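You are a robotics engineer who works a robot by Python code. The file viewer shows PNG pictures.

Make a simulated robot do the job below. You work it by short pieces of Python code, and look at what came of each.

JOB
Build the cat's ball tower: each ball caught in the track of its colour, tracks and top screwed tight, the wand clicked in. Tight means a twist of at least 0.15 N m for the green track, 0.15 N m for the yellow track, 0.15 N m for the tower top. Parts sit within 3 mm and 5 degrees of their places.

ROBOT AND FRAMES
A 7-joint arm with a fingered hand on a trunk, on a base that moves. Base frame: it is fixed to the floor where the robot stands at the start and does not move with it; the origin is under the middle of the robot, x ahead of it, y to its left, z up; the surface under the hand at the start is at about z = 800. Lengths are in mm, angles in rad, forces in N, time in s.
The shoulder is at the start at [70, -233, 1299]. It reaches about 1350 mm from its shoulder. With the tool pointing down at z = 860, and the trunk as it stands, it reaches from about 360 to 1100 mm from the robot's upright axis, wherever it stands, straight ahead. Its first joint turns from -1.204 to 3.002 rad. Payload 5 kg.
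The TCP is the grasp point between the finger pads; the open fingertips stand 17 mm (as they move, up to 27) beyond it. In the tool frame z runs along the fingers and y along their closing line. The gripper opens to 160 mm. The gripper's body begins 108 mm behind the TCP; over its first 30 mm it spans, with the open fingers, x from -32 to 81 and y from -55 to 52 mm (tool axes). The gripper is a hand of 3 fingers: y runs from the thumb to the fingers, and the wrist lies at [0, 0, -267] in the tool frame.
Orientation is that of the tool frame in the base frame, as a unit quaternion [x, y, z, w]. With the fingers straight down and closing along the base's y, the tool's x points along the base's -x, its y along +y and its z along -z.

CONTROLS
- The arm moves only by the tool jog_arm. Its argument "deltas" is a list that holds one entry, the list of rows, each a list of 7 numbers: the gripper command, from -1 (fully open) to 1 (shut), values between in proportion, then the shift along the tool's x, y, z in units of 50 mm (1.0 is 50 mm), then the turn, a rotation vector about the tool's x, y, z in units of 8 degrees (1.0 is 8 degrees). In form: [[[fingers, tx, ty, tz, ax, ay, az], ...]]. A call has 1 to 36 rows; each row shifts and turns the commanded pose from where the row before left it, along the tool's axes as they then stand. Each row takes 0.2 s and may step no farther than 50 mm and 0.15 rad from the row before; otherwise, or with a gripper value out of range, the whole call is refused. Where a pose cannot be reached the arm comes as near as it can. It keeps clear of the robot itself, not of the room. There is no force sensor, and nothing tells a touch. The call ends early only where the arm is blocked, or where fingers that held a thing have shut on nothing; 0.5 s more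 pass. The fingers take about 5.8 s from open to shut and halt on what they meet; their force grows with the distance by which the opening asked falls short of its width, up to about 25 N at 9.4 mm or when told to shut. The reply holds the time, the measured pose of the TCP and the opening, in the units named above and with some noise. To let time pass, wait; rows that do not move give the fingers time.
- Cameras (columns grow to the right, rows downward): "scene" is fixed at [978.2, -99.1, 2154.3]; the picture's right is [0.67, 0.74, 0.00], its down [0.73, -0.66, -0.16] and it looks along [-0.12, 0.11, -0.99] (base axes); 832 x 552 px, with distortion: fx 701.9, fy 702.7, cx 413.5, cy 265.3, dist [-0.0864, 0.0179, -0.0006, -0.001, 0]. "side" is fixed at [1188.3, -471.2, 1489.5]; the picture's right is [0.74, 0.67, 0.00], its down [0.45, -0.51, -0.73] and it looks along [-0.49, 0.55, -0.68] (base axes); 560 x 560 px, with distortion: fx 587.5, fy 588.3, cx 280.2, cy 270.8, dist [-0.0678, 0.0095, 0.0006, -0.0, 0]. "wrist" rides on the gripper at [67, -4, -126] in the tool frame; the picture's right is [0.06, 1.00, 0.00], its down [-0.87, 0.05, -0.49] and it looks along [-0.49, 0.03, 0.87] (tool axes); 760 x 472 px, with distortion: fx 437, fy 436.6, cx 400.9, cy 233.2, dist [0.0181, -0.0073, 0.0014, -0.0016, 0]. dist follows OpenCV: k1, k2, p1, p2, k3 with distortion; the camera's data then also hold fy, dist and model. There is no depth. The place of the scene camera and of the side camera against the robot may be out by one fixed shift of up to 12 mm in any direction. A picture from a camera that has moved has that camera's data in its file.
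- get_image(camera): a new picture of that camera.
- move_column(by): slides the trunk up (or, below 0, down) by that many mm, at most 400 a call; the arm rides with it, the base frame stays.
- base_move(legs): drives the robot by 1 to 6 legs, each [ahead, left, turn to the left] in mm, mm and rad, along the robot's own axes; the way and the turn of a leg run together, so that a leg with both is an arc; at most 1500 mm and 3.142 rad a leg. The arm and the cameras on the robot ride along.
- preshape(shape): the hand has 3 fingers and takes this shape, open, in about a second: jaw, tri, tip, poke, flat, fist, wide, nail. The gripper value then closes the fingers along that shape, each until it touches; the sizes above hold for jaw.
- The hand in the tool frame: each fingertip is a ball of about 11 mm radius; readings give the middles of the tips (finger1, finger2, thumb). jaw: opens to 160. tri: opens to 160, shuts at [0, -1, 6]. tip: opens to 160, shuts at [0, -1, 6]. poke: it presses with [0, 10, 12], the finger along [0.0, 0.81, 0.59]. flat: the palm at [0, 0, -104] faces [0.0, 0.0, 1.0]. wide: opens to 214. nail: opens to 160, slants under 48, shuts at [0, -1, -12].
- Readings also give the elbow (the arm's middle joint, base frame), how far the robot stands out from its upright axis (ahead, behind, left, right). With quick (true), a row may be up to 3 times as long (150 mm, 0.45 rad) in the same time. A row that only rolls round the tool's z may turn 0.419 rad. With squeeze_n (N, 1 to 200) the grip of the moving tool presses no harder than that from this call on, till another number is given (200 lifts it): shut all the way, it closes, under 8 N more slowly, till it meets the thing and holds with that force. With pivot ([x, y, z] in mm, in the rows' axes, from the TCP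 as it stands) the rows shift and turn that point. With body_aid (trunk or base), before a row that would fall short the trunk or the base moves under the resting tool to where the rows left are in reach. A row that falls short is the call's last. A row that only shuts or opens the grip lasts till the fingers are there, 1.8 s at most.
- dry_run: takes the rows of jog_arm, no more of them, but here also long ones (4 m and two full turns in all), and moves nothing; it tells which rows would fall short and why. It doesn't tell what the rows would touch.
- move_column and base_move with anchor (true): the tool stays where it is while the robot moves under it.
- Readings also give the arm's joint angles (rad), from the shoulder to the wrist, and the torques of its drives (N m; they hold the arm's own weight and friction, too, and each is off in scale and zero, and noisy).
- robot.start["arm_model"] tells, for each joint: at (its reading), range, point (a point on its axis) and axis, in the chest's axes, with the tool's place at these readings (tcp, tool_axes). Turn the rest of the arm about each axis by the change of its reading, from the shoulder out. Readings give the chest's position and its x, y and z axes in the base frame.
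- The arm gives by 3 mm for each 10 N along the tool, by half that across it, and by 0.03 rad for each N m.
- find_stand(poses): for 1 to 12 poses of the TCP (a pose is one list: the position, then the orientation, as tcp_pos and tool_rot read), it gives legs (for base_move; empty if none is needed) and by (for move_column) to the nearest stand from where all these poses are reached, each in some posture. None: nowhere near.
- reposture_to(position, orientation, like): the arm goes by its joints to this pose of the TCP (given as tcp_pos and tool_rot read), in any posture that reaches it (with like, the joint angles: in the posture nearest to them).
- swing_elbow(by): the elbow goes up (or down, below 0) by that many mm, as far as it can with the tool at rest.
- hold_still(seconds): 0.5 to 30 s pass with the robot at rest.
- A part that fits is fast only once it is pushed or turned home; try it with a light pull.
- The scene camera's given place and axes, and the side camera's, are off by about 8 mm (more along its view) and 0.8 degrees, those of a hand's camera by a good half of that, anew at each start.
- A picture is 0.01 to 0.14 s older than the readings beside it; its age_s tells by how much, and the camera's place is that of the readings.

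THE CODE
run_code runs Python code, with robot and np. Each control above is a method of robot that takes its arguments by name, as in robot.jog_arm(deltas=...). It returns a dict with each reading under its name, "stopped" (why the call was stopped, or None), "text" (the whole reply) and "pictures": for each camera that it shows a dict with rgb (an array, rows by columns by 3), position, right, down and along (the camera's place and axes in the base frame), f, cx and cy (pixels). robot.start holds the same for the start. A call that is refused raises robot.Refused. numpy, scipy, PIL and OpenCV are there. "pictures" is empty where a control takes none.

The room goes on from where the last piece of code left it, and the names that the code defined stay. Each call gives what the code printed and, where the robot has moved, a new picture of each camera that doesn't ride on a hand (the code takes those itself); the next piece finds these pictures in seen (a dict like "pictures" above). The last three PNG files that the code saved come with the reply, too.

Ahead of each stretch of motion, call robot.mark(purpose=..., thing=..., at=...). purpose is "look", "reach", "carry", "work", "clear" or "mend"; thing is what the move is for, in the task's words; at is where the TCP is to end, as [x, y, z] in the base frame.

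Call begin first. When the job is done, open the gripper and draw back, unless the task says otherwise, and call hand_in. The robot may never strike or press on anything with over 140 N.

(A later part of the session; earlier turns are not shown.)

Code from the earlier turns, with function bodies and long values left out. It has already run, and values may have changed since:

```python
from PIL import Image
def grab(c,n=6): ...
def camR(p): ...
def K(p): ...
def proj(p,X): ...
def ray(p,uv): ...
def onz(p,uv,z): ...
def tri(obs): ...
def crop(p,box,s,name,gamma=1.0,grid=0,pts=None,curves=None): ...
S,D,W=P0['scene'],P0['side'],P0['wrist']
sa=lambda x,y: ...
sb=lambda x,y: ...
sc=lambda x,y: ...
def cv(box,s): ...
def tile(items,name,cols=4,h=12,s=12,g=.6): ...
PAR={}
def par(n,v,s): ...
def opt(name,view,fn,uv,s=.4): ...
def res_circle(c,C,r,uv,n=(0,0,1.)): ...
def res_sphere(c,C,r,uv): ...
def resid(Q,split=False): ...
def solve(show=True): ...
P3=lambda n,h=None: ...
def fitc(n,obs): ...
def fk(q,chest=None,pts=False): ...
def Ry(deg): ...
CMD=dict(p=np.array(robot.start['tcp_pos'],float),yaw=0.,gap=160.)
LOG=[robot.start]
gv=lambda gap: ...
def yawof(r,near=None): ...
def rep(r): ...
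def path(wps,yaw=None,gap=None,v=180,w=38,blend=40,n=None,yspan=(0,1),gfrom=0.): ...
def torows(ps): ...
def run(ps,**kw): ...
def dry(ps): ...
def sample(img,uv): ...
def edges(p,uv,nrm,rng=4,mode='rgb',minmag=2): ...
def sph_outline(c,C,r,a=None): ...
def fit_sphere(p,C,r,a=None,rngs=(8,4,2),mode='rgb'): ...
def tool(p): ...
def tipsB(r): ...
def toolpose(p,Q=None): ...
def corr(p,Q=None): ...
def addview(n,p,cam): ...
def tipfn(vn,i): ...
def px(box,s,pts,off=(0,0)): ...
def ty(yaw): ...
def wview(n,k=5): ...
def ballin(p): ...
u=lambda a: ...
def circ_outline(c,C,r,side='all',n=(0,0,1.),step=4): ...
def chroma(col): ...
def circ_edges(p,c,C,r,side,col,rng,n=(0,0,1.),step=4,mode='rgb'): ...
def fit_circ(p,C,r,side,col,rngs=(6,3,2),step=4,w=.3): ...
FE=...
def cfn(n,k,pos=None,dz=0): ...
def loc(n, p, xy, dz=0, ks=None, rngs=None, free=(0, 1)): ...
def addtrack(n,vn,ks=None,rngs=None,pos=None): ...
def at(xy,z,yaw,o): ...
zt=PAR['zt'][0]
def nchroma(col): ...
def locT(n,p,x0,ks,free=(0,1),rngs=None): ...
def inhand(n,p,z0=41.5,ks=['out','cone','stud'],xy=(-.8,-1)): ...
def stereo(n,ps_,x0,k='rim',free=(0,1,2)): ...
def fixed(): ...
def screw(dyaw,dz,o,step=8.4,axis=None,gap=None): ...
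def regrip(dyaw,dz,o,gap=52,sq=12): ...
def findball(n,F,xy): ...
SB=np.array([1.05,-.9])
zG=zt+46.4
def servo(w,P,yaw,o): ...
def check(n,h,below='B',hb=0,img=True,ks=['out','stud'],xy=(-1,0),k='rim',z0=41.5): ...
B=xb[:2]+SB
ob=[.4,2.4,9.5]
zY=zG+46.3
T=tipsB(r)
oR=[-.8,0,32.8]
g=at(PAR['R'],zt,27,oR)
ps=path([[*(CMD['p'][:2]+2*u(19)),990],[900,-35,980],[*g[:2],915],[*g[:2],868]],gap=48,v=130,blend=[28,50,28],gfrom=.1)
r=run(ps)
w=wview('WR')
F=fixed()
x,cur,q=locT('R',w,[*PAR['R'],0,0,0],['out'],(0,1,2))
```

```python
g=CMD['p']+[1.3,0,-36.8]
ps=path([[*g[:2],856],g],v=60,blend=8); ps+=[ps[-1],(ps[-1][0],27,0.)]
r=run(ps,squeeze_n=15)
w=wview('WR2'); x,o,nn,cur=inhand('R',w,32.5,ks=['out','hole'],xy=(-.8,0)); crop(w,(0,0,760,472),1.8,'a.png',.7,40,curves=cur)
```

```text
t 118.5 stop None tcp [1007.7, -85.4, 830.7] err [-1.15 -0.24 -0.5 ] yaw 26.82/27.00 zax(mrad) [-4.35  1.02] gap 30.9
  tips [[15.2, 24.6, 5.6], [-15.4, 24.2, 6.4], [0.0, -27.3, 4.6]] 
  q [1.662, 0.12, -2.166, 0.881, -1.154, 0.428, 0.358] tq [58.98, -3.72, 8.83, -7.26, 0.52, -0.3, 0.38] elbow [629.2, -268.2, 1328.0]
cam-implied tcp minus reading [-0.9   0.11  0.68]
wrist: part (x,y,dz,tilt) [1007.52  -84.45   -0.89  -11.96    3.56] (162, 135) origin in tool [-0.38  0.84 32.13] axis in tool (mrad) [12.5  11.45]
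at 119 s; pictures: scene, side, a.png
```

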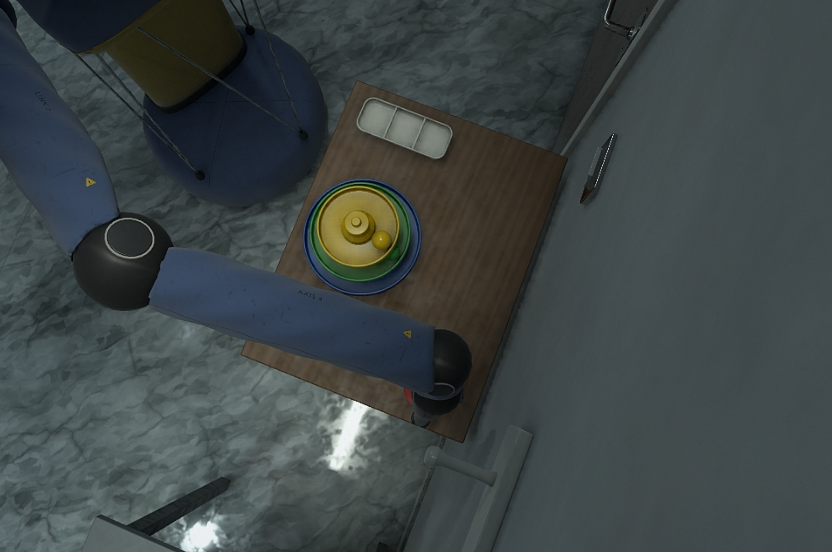

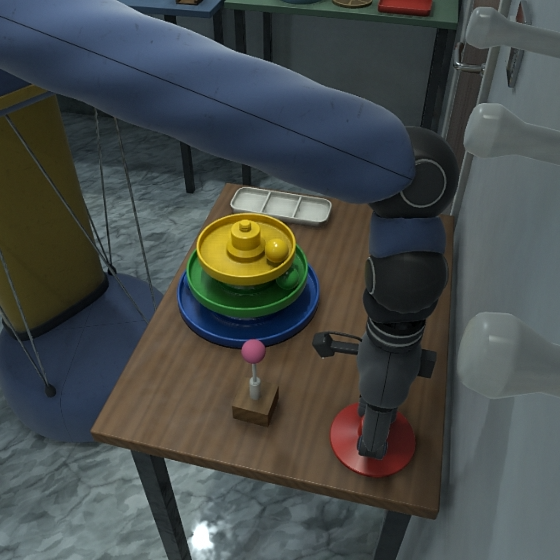

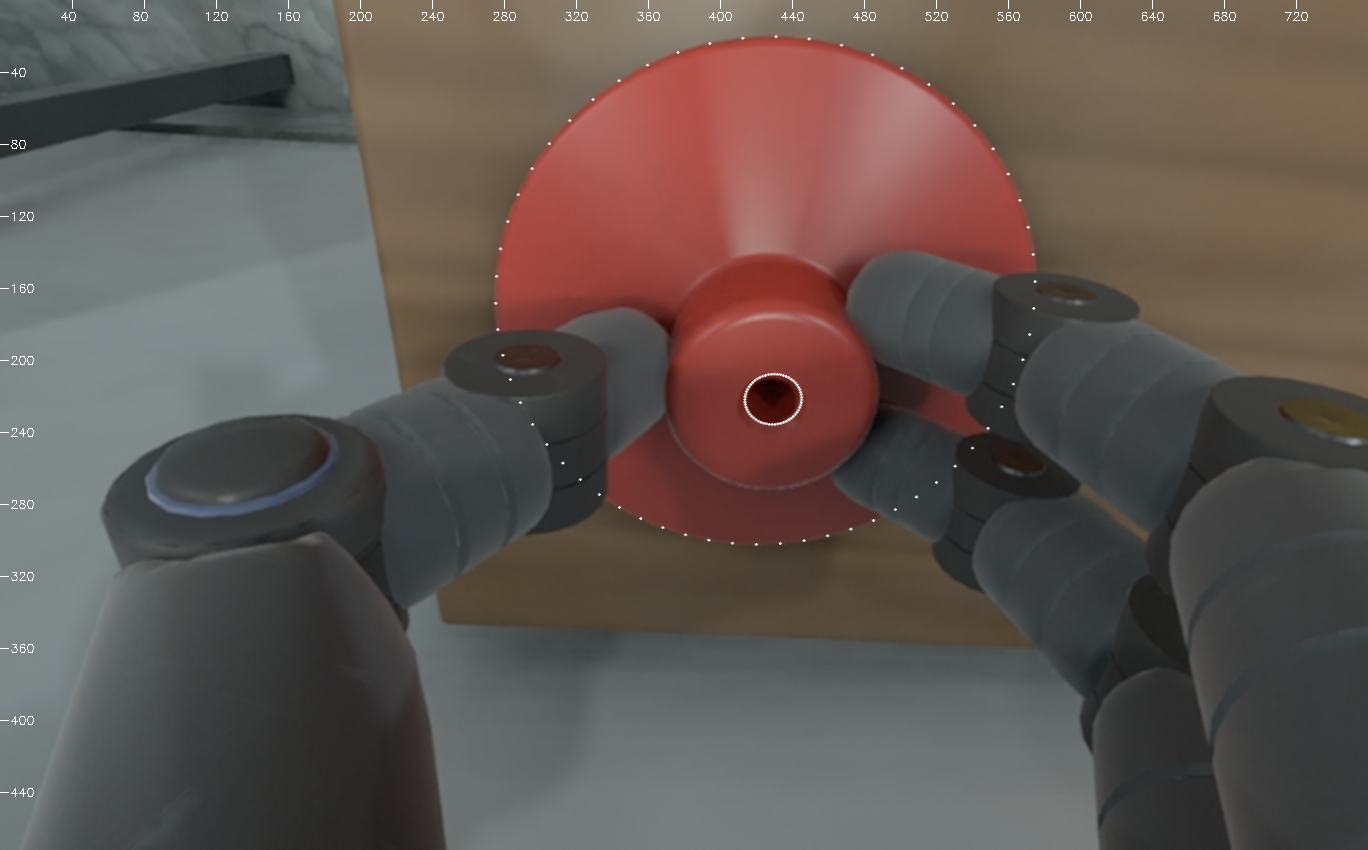

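```python
oR=np.array([-.2,1.,32.1]); Y0=232.
e=at(B+[0,-1.],zY+68,Y0,oR)
ps=path([[*CMD['p'][:2],885],[880,-20,1025],[*e[:2],1025],e],yaw=Y0,w=42,blend=[35,70,24],yspan=(.07,.99)); print(len(ps)); dry(ps)
robot.mark(purpose='carry',thing='tower top',at=[*map(float,at(B,zY+52,Y0,oR))])
r=run(ps)
RK=dict(ks=['out','hole'],xy=oR[:2],k='out',z0=32.1)
rel,o,F,w=check('R',92.7+68,'Y',92.7,**RK)
crop(F[0],(160,150,340,330),6,'b.png',.6,20)
```

```text
30
every row is in reach
fingertips at the last pose, as now bent (base frame): [[728.0, -4.0, 985.0], [709.0, -27.0, 985.0], [678.0, 17.0, 987.0]]
t 124.9 stop None tcp [700.1, 0.2, 989.9] err [-1.28  1.09 -1.26] yaw 231.85/232.00 zax(mrad) [-0.87  1.8 ] gap 31.0
  tips [[15.2, 24.6, 5.6], [-15.4, 24.2, 6.4], [0.0, -27.3, 4.6]] 
  q [2.145, 0.237, -2.241, 1.916, -0.911, 0.358, -2.438] tq [44.79, -0.75, 10.89, -6.98, 0.55, -0.15, 0.43] elbow [549.2, -336.3, 1580.9]
base [700.29   0.7   -1.79   0.     0.  ] below [700.86   0.28  90.62   0.     0.  ] part [700.21   0.74 157.87  28.46 -29.87] (224, 221) rel [-0.65  0.46 67.25]
cam-implied tcp minus reading [-0.4   0.05  0.53]
wrist: part (x,y,dz,tilt) [700.54  -0.45 158.28   5.88  -0.39] (135, 122) origin in tool [-0.26  0.8  32.16] axis in tool (mrad) [4.2  3.07]
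at 125 s; pictures: scene, side, a.png, b.png
```

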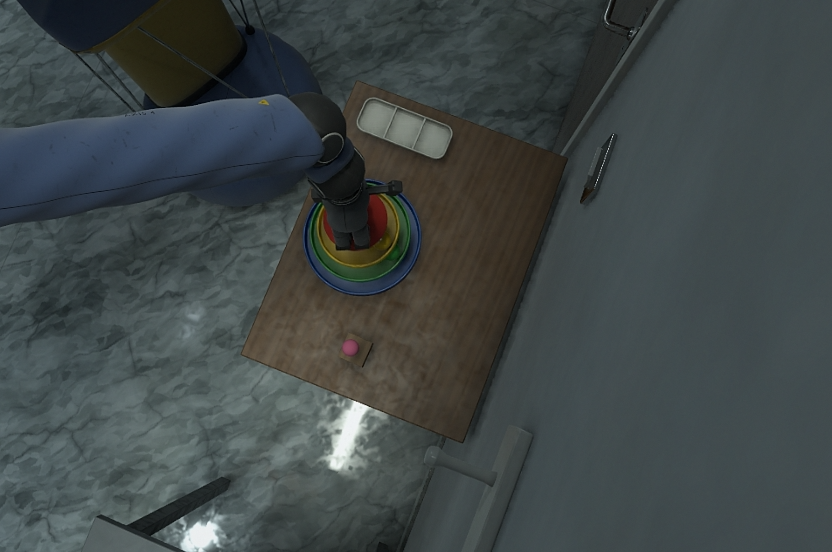

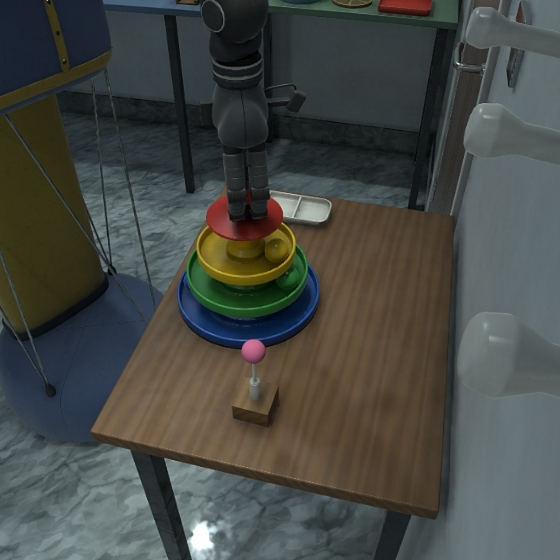

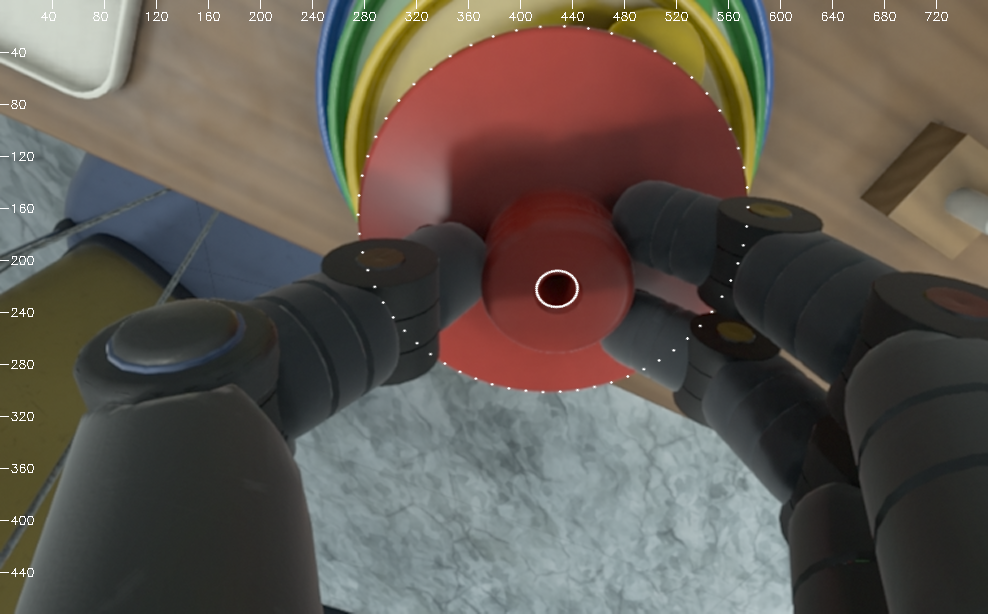

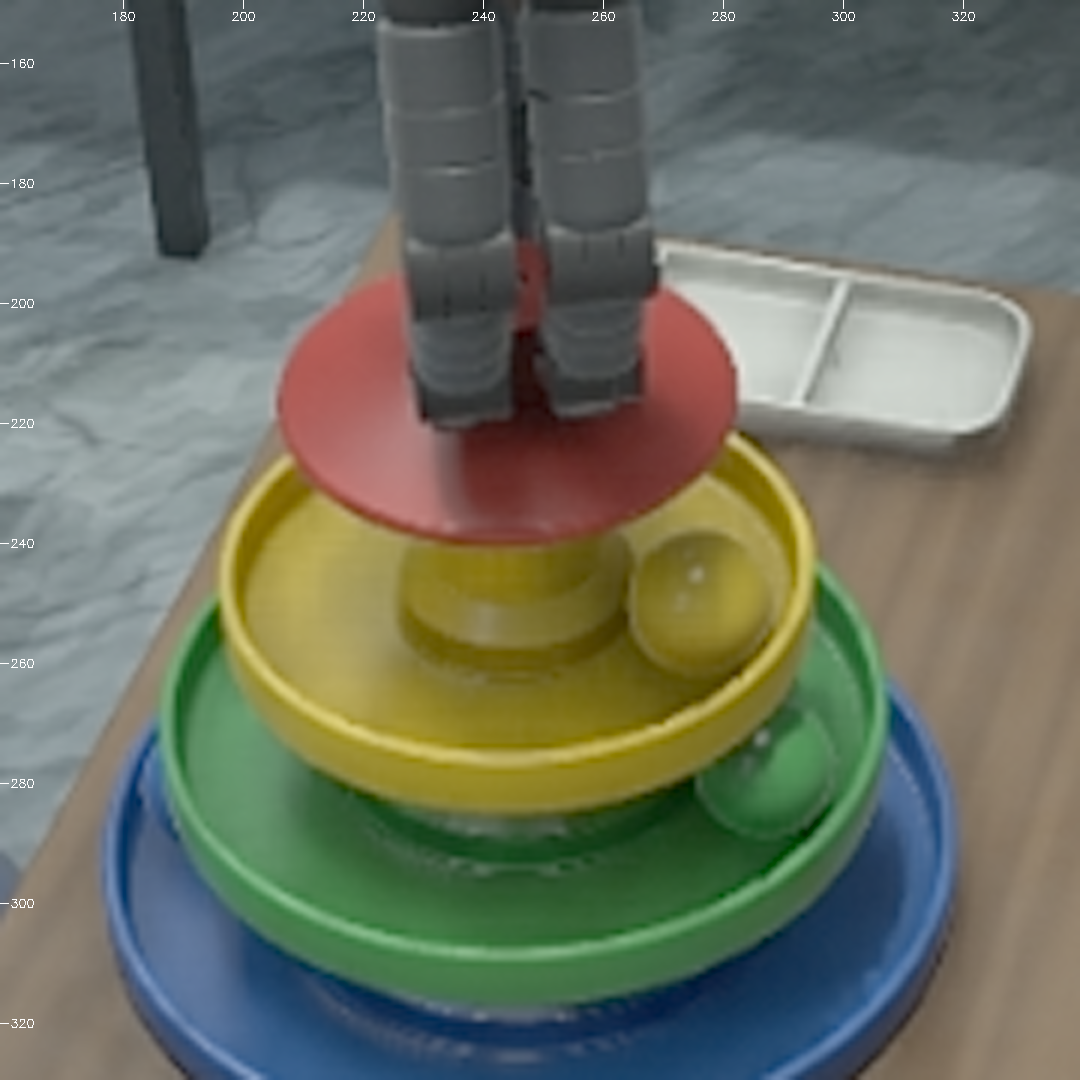

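```python
d=np.array([.8,-.55]); p2=CMD['p']+[*d,50.8-rel[2]]
r=run(path([CMD['p']+[*d,-4],p2],v=24,blend=2.5))
rel,o,F,w=check('R',92.7+52,'Y',92.7,**RK)
```

```text
t 126.2 stop None tcp [701.0, -1.1, 974.7] err [-1.18  0.34 -0.01] yaw 231.70/232.00 zax(mrad) [-0.87  1.8 ] gap 31.1
  tips [[15.0, 23.4, 6.7], [-15.4, 24.2, 6.4], [0.0, -27.3, 4.6]] 
  q [2.124, 0.236, -2.25, 1.915, -0.904, 0.333, -2.438] tq [43.8, -0.63, 8.49, -5.54, -0.45, 0.22, 0.33] elbow [553.0, -335.1, 1572.2]
base [700.31   0.7   -1.75   0.     0.  ] below [700.82   0.27  90.55   0.     0.  ] part [700.96   0.15 142.43  23.97 -21.04] (220, 216) rel [ 0.14 -0.12 51.88]
cam-implied tcp minus reading [-1.45  1.36  1.23]
wrist: part (x,y,dz,tilt) [701.41  -1.85 143.15   2.44   6.86] (139, 127) origin in tool [-0.36  0.84 32.09] axis in tool (mrad) [ 7.77 -4.14]
at 126 s; pictures: scene, side, a.png
```

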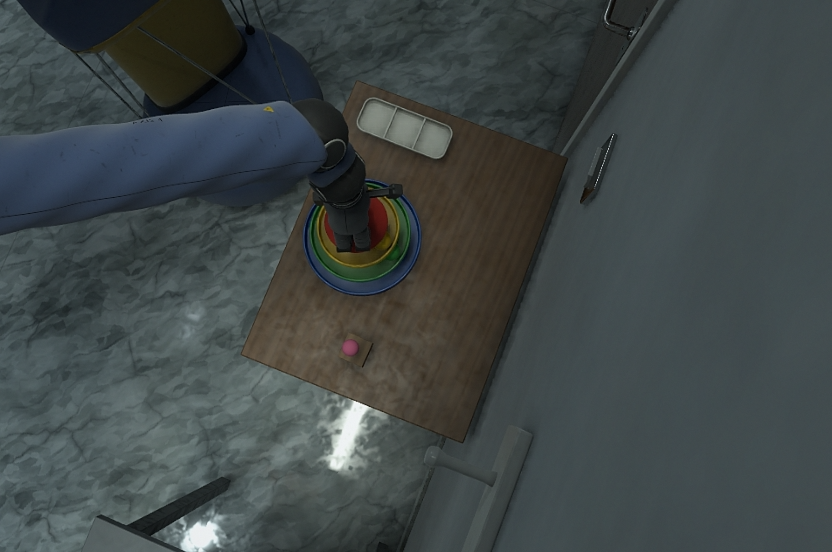

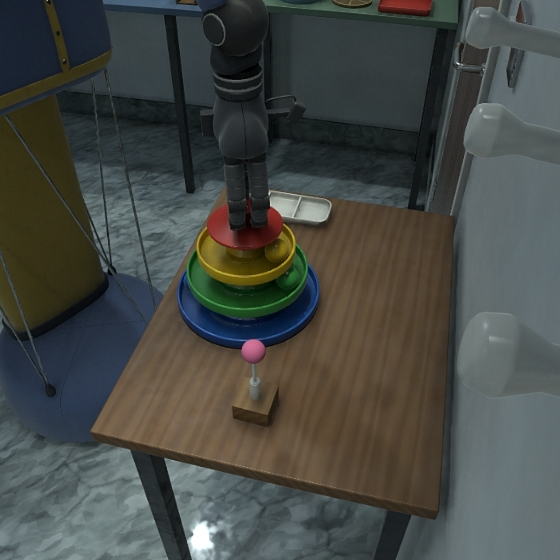

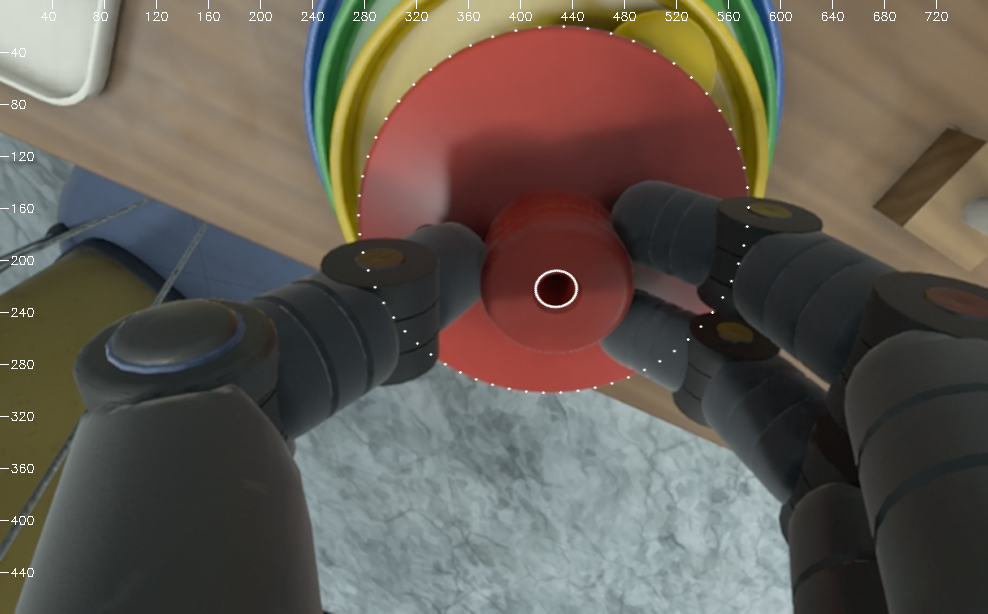

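```python
oR=np.array([-.3,.85,32.1])
robot.mark(purpose='work',thing='tower top',at=[*map(float,CMD['p']-[0,0,6])])
r=run(screw(-296,-3.3,oR,14),squeeze_n=13)
rel,o,F,w=check('R',92.7+48.7,'Y',92.7,**RK)
```

```text
t 131.2 stop None tcp [699.8, -1.3, 972.2] err [-1.97  1.    0.79] yaw -64.27/-64.00 zax(mrad) [0. 0.] gap 31.1
  tips [[14.9, 23.7, 6.1], [-15.4, 24.2, 6.4], [-0.1, -28.2, 5.0]] 
  q [1.902, 0.351, -1.941, 1.885, -1.237, 0.213, 2.635] tq [42.98, -0.92, 10.65, -5.2, -0.01, -0.7, 0.26] elbow [585.9, -393.4, 1462.8]
base [700.35   0.58  -1.74   0.     0.  ] below [700.86   0.14  90.62   0.     0.  ] part [700.92   0.32 139.4   20.53 -26.45] (217, 208) rel [ 0.06  0.18 48.78]
cam-implied tcp minus reading [1.07 0.52 0.2 ]
wrist: part (x,y,dz,tilt) [700.87  -0.95 140.73  -9.92   7.72] (167, 142) origin in tool [-0.15  1.12 32.01] axis in tool (mrad) [11.27 -5.58]
at 131 s; pictures: scene, side, a.png
```

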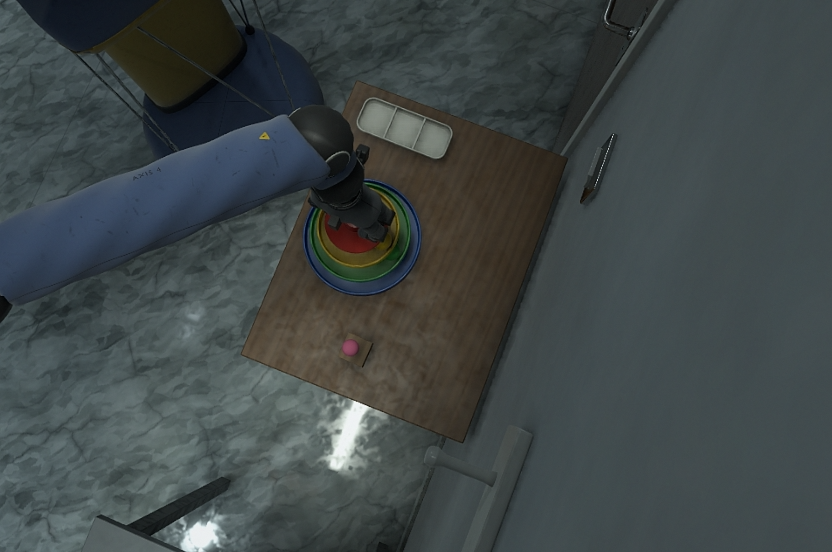

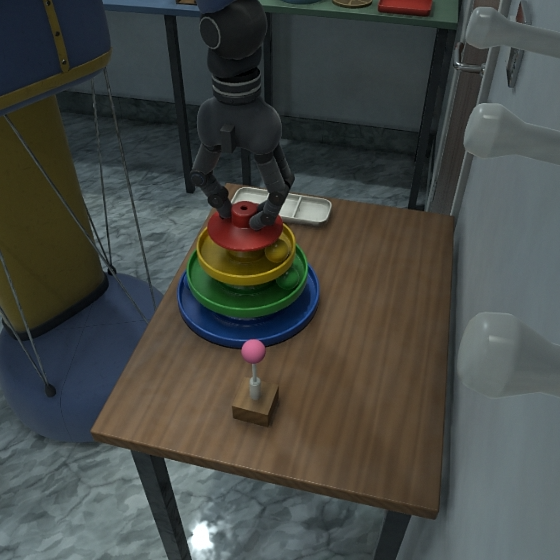

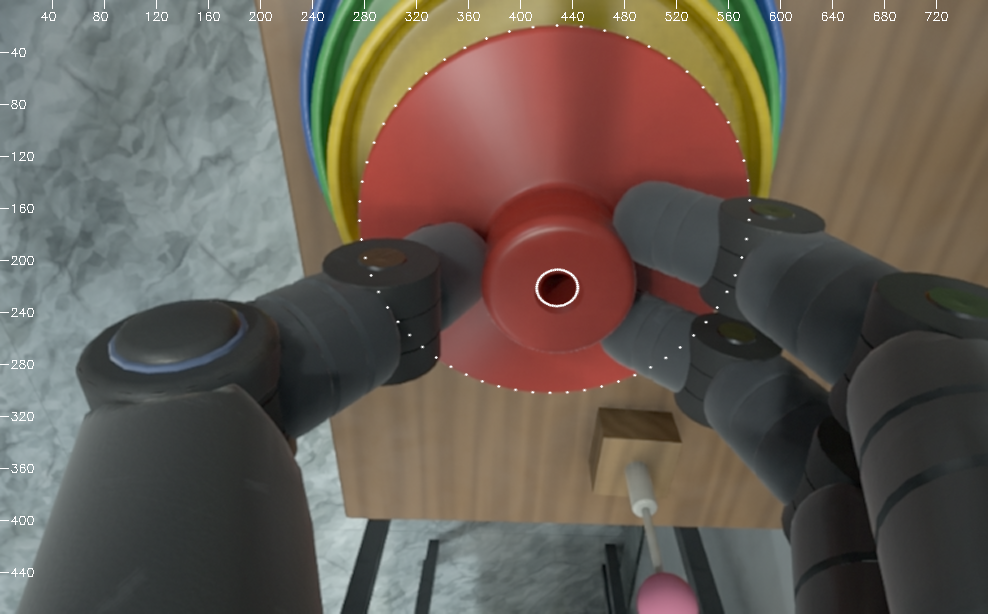

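```python
Ww=dict(w); Ww['name']='Ww'; Fw=F
r=regrip(290,1.6,oR,gap=46,sq=13)
rel,o,F,w=check('R',92.7+48.7,'Y',92.7,**RK)
assert abs(rel[2]-48.8)<.8 and 28<r['finger_gap']<35
r=run(screw(-242,-3.8,(oR+o)/2,14))
rel,o,F,w=check('R',92.7+46,'Y',92.7,**RK)
```

```text
t 137.8 stop None tcp [702.2, -2.4, 973.0] err [-0.06 -1.01 -0.01] yaw 225.80/226.00 zax(mrad) [ 3.4  -2.91] gap 29.5
  tips [[14.7, 22.1, 7.5], [-14.6, 20.8, 5.9], [-0.5, -30.0, 5.5]] 
  q [2.239, 0.126, -2.44, 1.93, -0.665, 0.384, -2.253] tq [42.91, -0.92, 7.97, -6.38, 1.08, 0.53, 0.29] elbow [530.2, -279.7, 1625.5]
base [700.34   0.64  -1.75   0.     0.  ] below [700.74   0.33  90.47   0.     0.  ] part [701.2   -0.05 139.41  23.78 -20.36] (202, 198) rel [ 0.46 -0.38 48.94]
cam-implied tcp minus reading [-3.4   0.43  0.4 ]
wrist: part (x,y,dz,tilt) [701.86  -1.5  141.28   0.03   6.34] (141, 135) origin in tool [ 0.41 -1.01 32.26] axis in tool (mrad) [4.85 0.07]
t 142.1 stop None tcp [702.0, 0.0, 969.3] err [-0.31  1.23  0.09] yaw -16.33/-16.00 zax(mrad) [1.14 7.92] gap 28.8
  tips [[14.6, 21.7, 6.0], [-14.6, 20.8, 5.9], [0.7, -29.3, 4.3]] 
  q [1.902, 0.351, -1.946, 1.885, -1.225, 0.211, 1.798] tq [42.51, -2.31, 10.26, -4.41, -0.76, 0.02, 0.43] elbow [583.6, -392.0, 1464.3]
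base [700.31   0.65  -1.79   0.     0.  ] below [700.79   0.26  90.59   0.     0.  ] part [701.13   0.39 137.38  16.48 -40.35] (202, 197) rel [ 0.34  0.13 46.8 ]
cam-implied tcp minus reading [ 0.75  0.39 -0.44]
wrist: part (x,y,dz,tilt) [702.12  -0.73 137.39 -11.86  -3.76] (161, 140) origin in tool [-0.35 -0.92 32.44] axis in tool (mrad) [11.46  0.97]
at 142 s; pictures: scene, side, a.png
```

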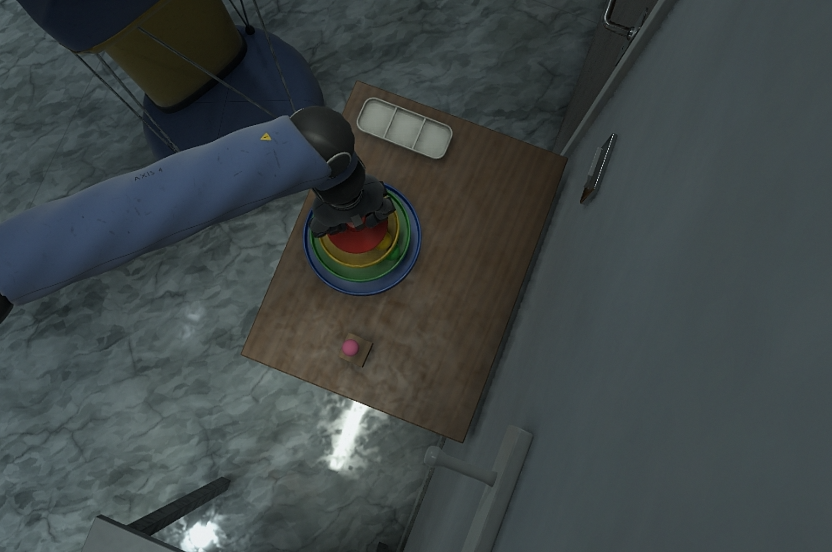

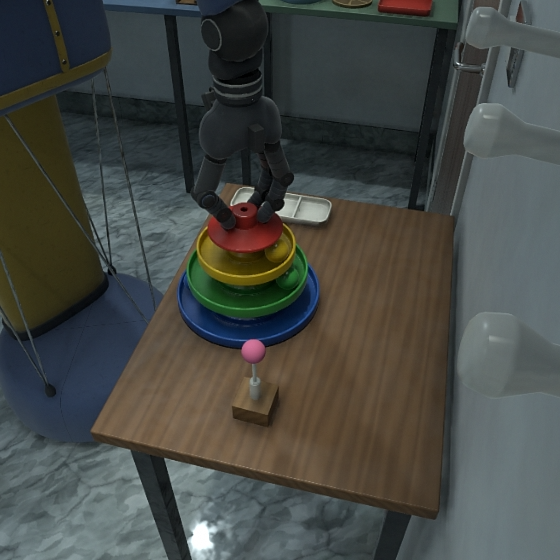

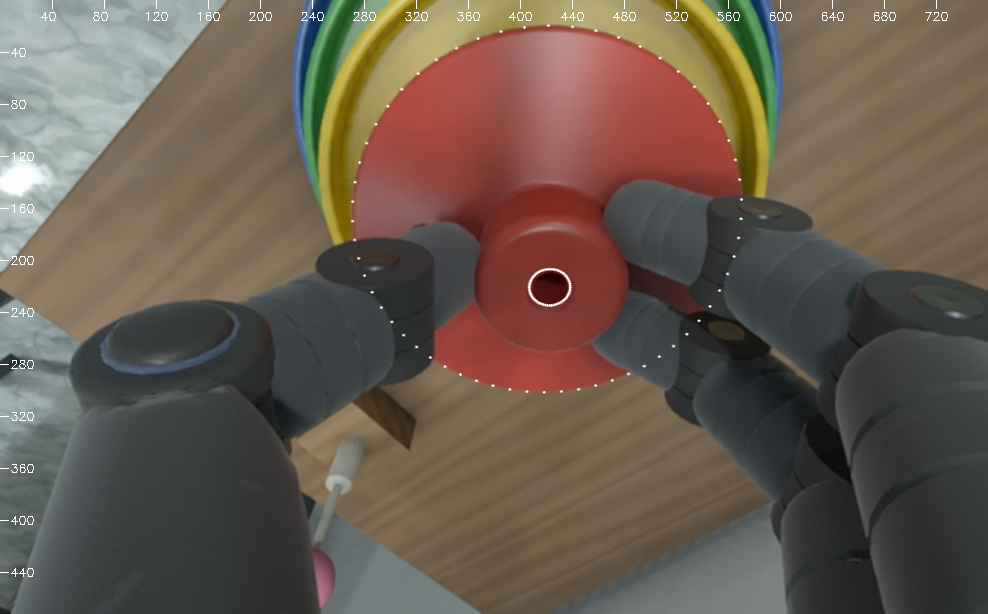

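```python
r=run(screw(-18,-.8,[-.5,-.9],5))
RK['xy']=(-2,-1)
rel,o,F,w=check('R',92.7+46,'Y',92.7,**RK)
crop(Ww,(440,300,560,472),7,'b.png',.7,20)
crop(F[0],(220,330,290,435),11,'c.png',.7,10)
```

```text
t 143.6 stop None tcp [700.9, 0.5, 969.2] err [-1.73  1.71  0.79] yaw -33.72/-34.00 zax(mrad) [1.74 5.74] gap 29.8
  tips [[13.9, 20.3, 6.3], [-14.4, 21.7, 6.3], [0.7, -29.3, 4.3]] 
  q [1.918, 0.344, -1.97, 1.887, -1.203, 0.22, 2.11] tq [44.61, 0.87, 8.83, -5.48, -1.81, -0.95, 0.93] elbow [582.5, -388.0, 1470.4]
base [700.31   0.58  -1.74   0.     0.  ] below [700.71   0.27  90.43   0.     0.  ] part [701.33   0.38 137.49  16.36 -42.55] (202, 196) rel [ 0.62  0.11 47.07]
cam-implied tcp minus reading [ 0.1   0.34 -0.19]
wrist: part (x,y,dz,tilt) [701.91  -0.82 137.55 -13.71  -2.24] (164, 145) origin in tool [-1.63 -0.73 32.19] axis in tool (mrad) [11.9  -3.73]
at 144 s; pictures: scene, side, a.png, b.png, c.png
```

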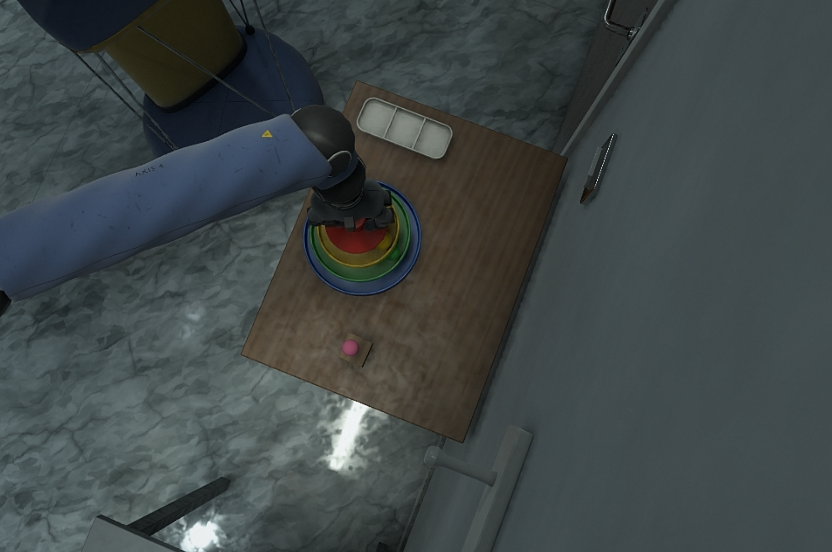

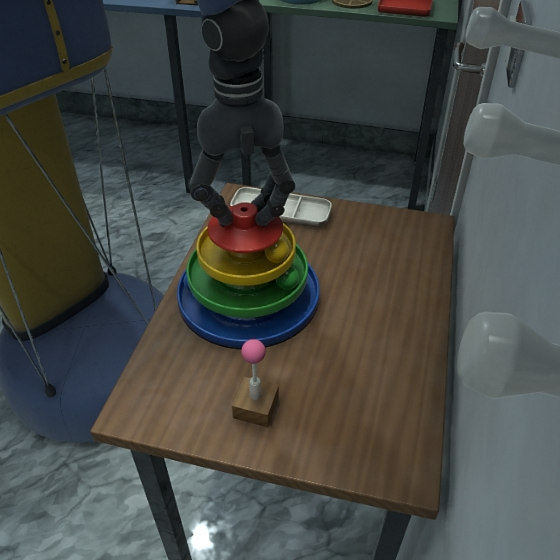

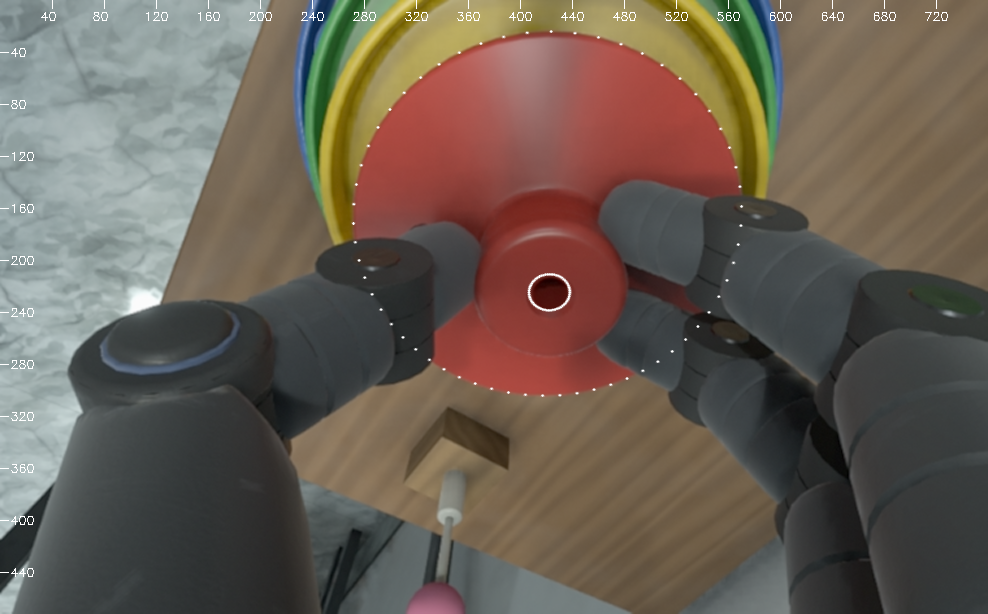

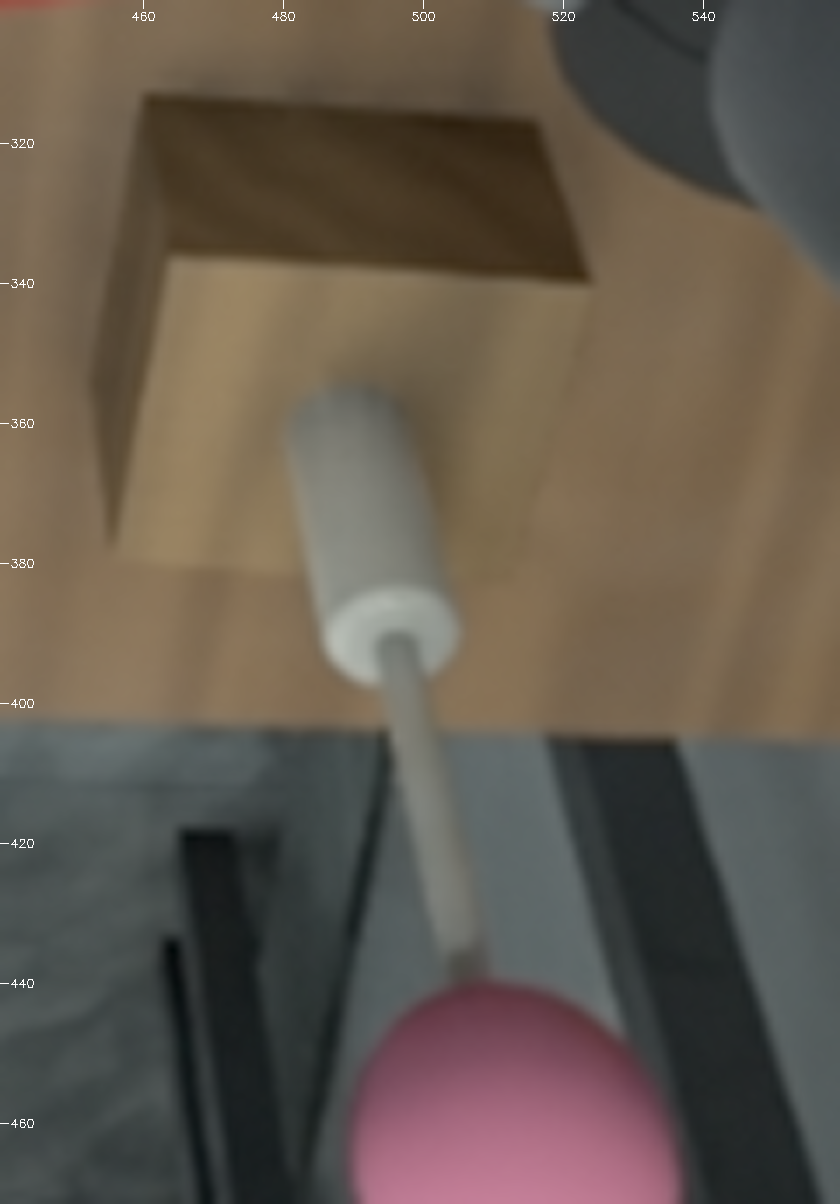

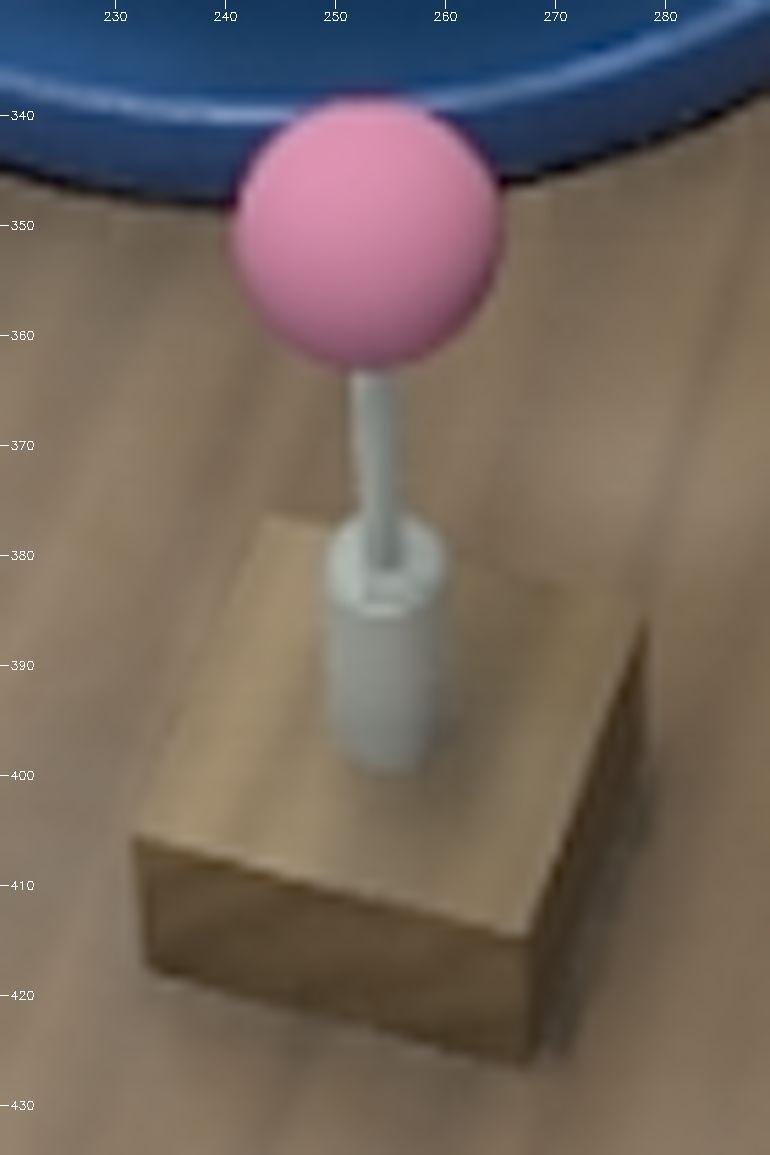

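```python
wq=cv((440,300),7); dq=cv((220,330),11); cw=corr(Ww); cd=corr(F[0])
print('grip top',tri([(cw,wq(392,637)),(cd,dq(385,560))]),'ball',P3('Wd','hW')(PAR))
HOLE=np.r_[x[:2],0] if False else None
Wh=dict(w); Wh['name']='Wh'; AX=CMD['p'][:2]+(Ry(CMD['yaw'])@[-.5,-.9,0])[:2]; print('axis cmd',AX)
robot.mark(purpose='clear',thing='tower top',at=[*map(float,CMD['p'][:2]),1012.])
ps=[(CMD['p'].copy(),CMD['yaw'],44.)]+path([CMD['p']+[0,0,28],CMD['p']+[14,-14,44]],gap=70,v=80,blend=10)
r=run(ps)
Wd=PAR['Wd'].copy(); g=at(Wd,zt+48,-34,[0,.5,6])
robot.mark(purpose='reach',thing='wand',at=[*map(float,g)])
r=robot.preshape(shape='tri'); LOG.append(r); rep(r); CMD['gap']=160.
ps=path([[*g[:2],1012],[*g[:2],970]],gap=46,v=80,blend=40)
r=run(ps)
w=wview('Wa'); crop(w,(0,0,760,472),1.8,'a.png',.7,40,curves=[sph_outline(corr(w),P3('Wd','hW')(PAR),15)[0]])
F=fixed(); crop(F[0],(170,190,340,435),5,'b.png',.7,20)
```

```text
grip top (array([ 860.49, -151.31,  860.9 ]), [array([ 1.3, -0.2]), array([-0.8,  0. ])]) ball [ 860.88 -150.76  920.65]
axis cmd [702.55  -2.24]
t 146.1 stop None tcp [714.3, -15.3, 1011.7] err [-2.33 -0.09 -0.71] yaw -34.44/-34.00 zax(mrad) [-2.5  -1.32] gap 70.3
  tips [[15.4, 45.8, 6.6], [-15.2, 45.4, 5.7], [0.5, -46.1, 4.8]] 
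  q [1.976, 0.363, -1.962, 1.868, -1.234, 0.286, 2.08] tq [46.31, -4.24, 13.68, -7.12, 0.38, -0.18, 0.3] elbow [571.1, -400.2, 1497.4]
t 147.0 stop None tcp [714.2, -15.4, 1011.4] err [-2.43 -0.19 -1.01] yaw -34.33/-34.00 zax(mrad) [ 1.32 -2.5 ] gap 159.5
  tips [[15.4, 89.8, 7.3], [-14.4, 90.0, 6.1], [-0.1, -90.8, 6.4]] 
  q [1.976, 0.363, -1.963, 1.868, -1.234, 0.286, 2.08] tq [47.01, -2.71, 14.39, -6.1, 0.42, -0.27, 0.25] elbow [571.1, -400.2, 1497.4]
t 151.0 stop None tcp [859.9, -151.4, 969.1] err [-1.4   0.17 -0.9 ] yaw -34.33/-34.00 zax(mrad) [ 1.32 -2.5 ] gap 46.8
  tips [[14.9, 33.3, 5.7], [-15.8, 32.8, 5.7], [-0.1, -34.5, 4.7]] 
  q [1.925, 0.44, -2.1, 1.546, -1.208, 0.321, 1.682] tq [50.61, -5.47, 14.69, -5.82, 0.5, -0.26, 0.35] elbow [567.4, -445.4, 1461.9]
cam-implied tcp minus reading [-0.22  0.68  1.36]
at 151 s; pictures: scene, side, a.png, b.png
```

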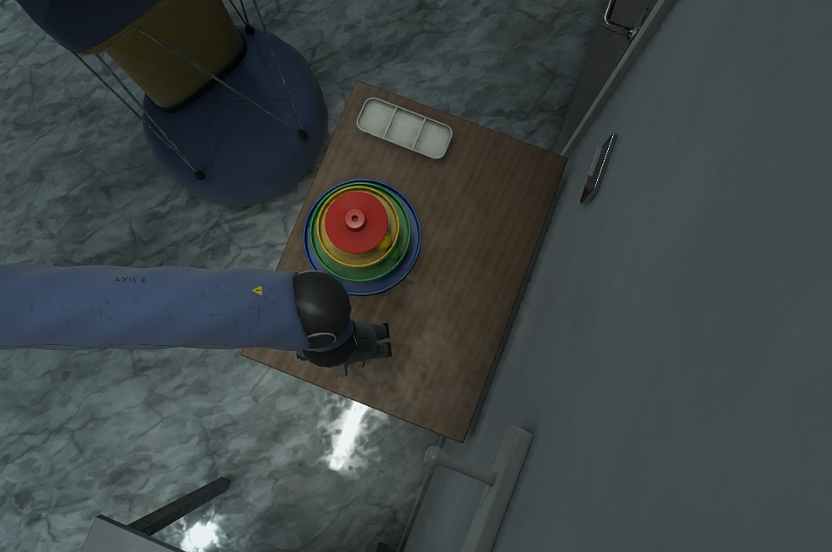

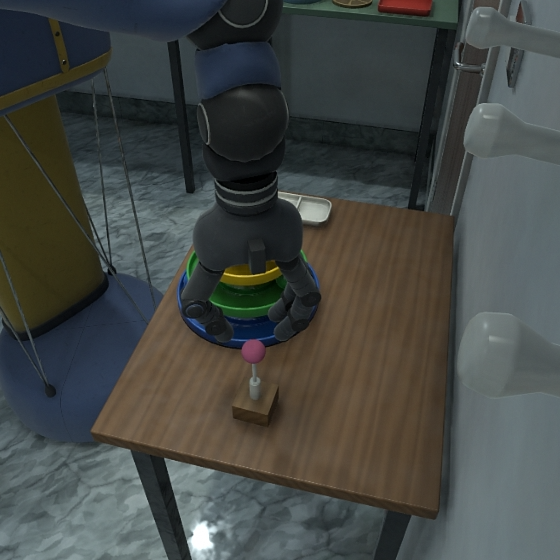

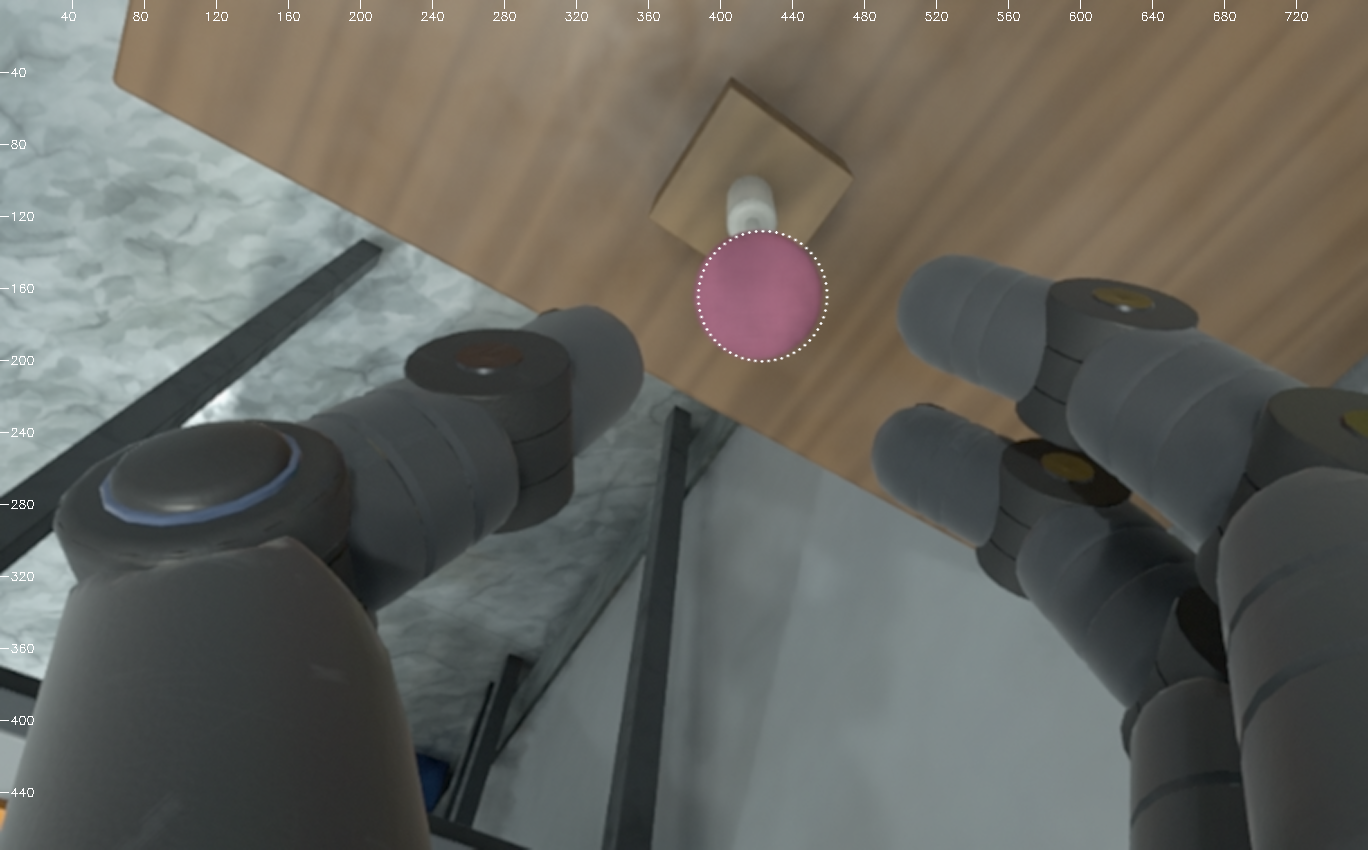

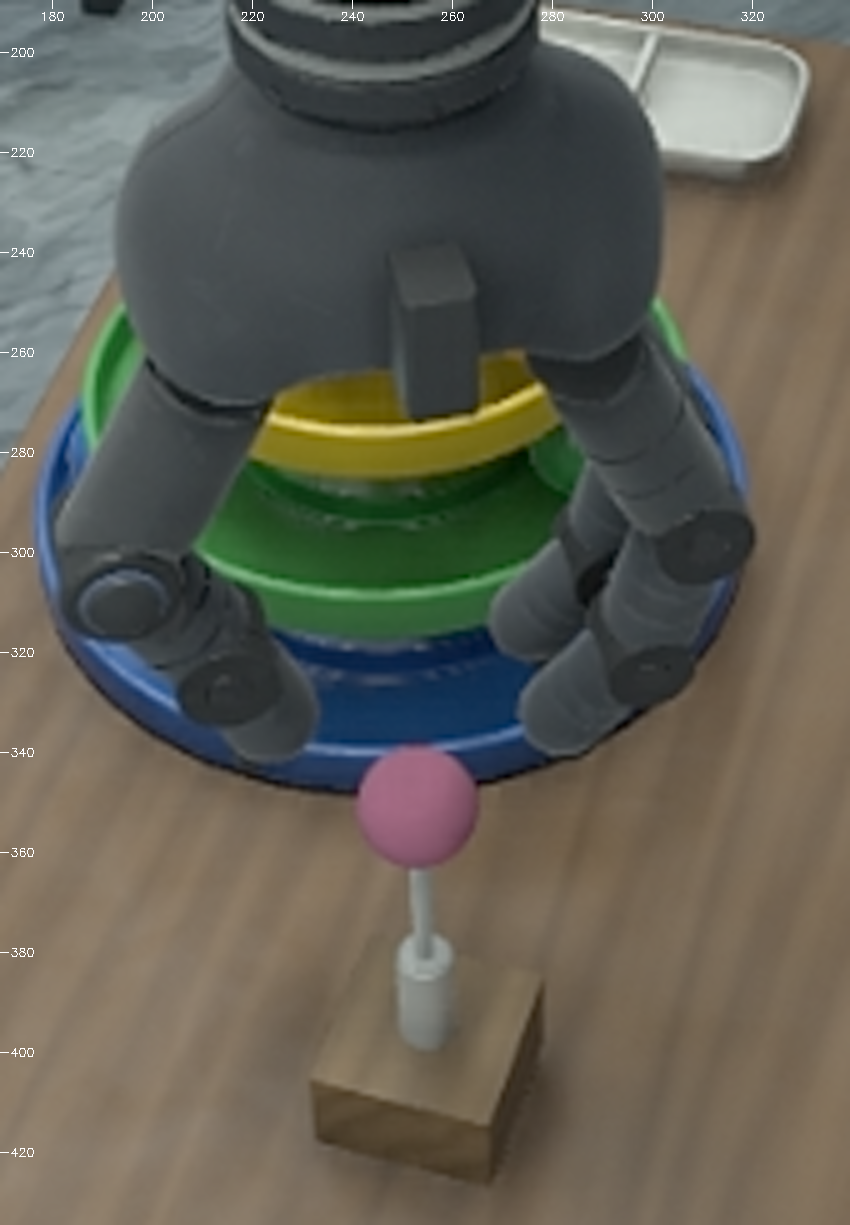

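```python
C,e=fit_sphere(w,P3('Wd','hW')(PAR),15,rngs=(4,3,2)); Cw=onz(corr(w),proj(corr(w),C),920.3)[0]; print(C,Cw,len(e))
# the socket, while nothing hides it
xr=stereo('R',F,[*(B-SB),137.4,0,0],'out')[0]; print('top',xr, stereo('Y',F,[*(B-SB),91,0,0])[0])
Fh=F
Image.fromarray(np.hstack([crop(F[0],(225,190,265,230),16,None,.7,10,pts=proj(corr(F[0]),np.r_[xr[:2],zt+xr[2]+35.5])),crop(F[1],(335,198,375,238),16,None,.7,10,pts=proj(corr(F[1]),np.r_[xr[:2],zt+xr[2]+35.5]))])).save('c.png')
g=servo(w,Cw,-34,[-.3,1.8,7.5]); print(g,at(PAR['Wd'],920.65,-34,[-.3,1.8,7.5]))
robot.mark(purpose='reach',thing='wand',at=[*map(float,g)])
ps=path([[*g[:2],958],g],gap=38,v=60,blend=8); ps+=[ps[-1],(ps[-1][0],-34,0.)]
r=run(ps,squeeze_n=15)
w=wview('Wb'); t,Rm=tool(w); C,e=fit_sphere(w,t+Rm@[0,1.8,7.5],15,a=np.r_[40:150:4,210:320:4]); print(Rm.T@(C-t),C)
crop(w,(260,20,600,300),4,'a.png',.7,20,curves=[e])
F=fixed(); crop(F[0],(180,280,330,435),7,'b.png',.7,20)
```

```text
[ 861.96 -152.66  915.07] [ 860.17 -151.81  920.3 ] 45
top [700.38   0.42 131.35   0.     0.  ] [701.36   0.11  91.07   0.     0.  ]
[ 860.31 -153.31  928.7 ] [ 860.32 -152.48  927.05]
t 153.8 stop None tcp [859.7, -153.0, 926.1] err [-0.61  0.31 -2.6 ] yaw -34.33/-34.00 zax(mrad) [ 1.32 -2.5 ] gap 21.6
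  tips [[14.8, 20.0, 6.4], [-14.4, 21.0, 6.3], [-0.2, -21.5, 4.3]] 
  q [1.88, 0.438, -2.119, 1.545, -1.166, 0.283, 1.688] tq [52.62, -4.97, 14.23, -5.66, 0.53, -0.14, 0.46] elbow [572.8, -441.4, 1440.8]
cam-implied tcp minus reading [ 0.38 -1.32  1.76]
[-2.27  3.46  8.8 ] [ 863.53 -151.44  917.3 ]
at 154 s; pictures: scene, side, c.png, a.png, b.png
```

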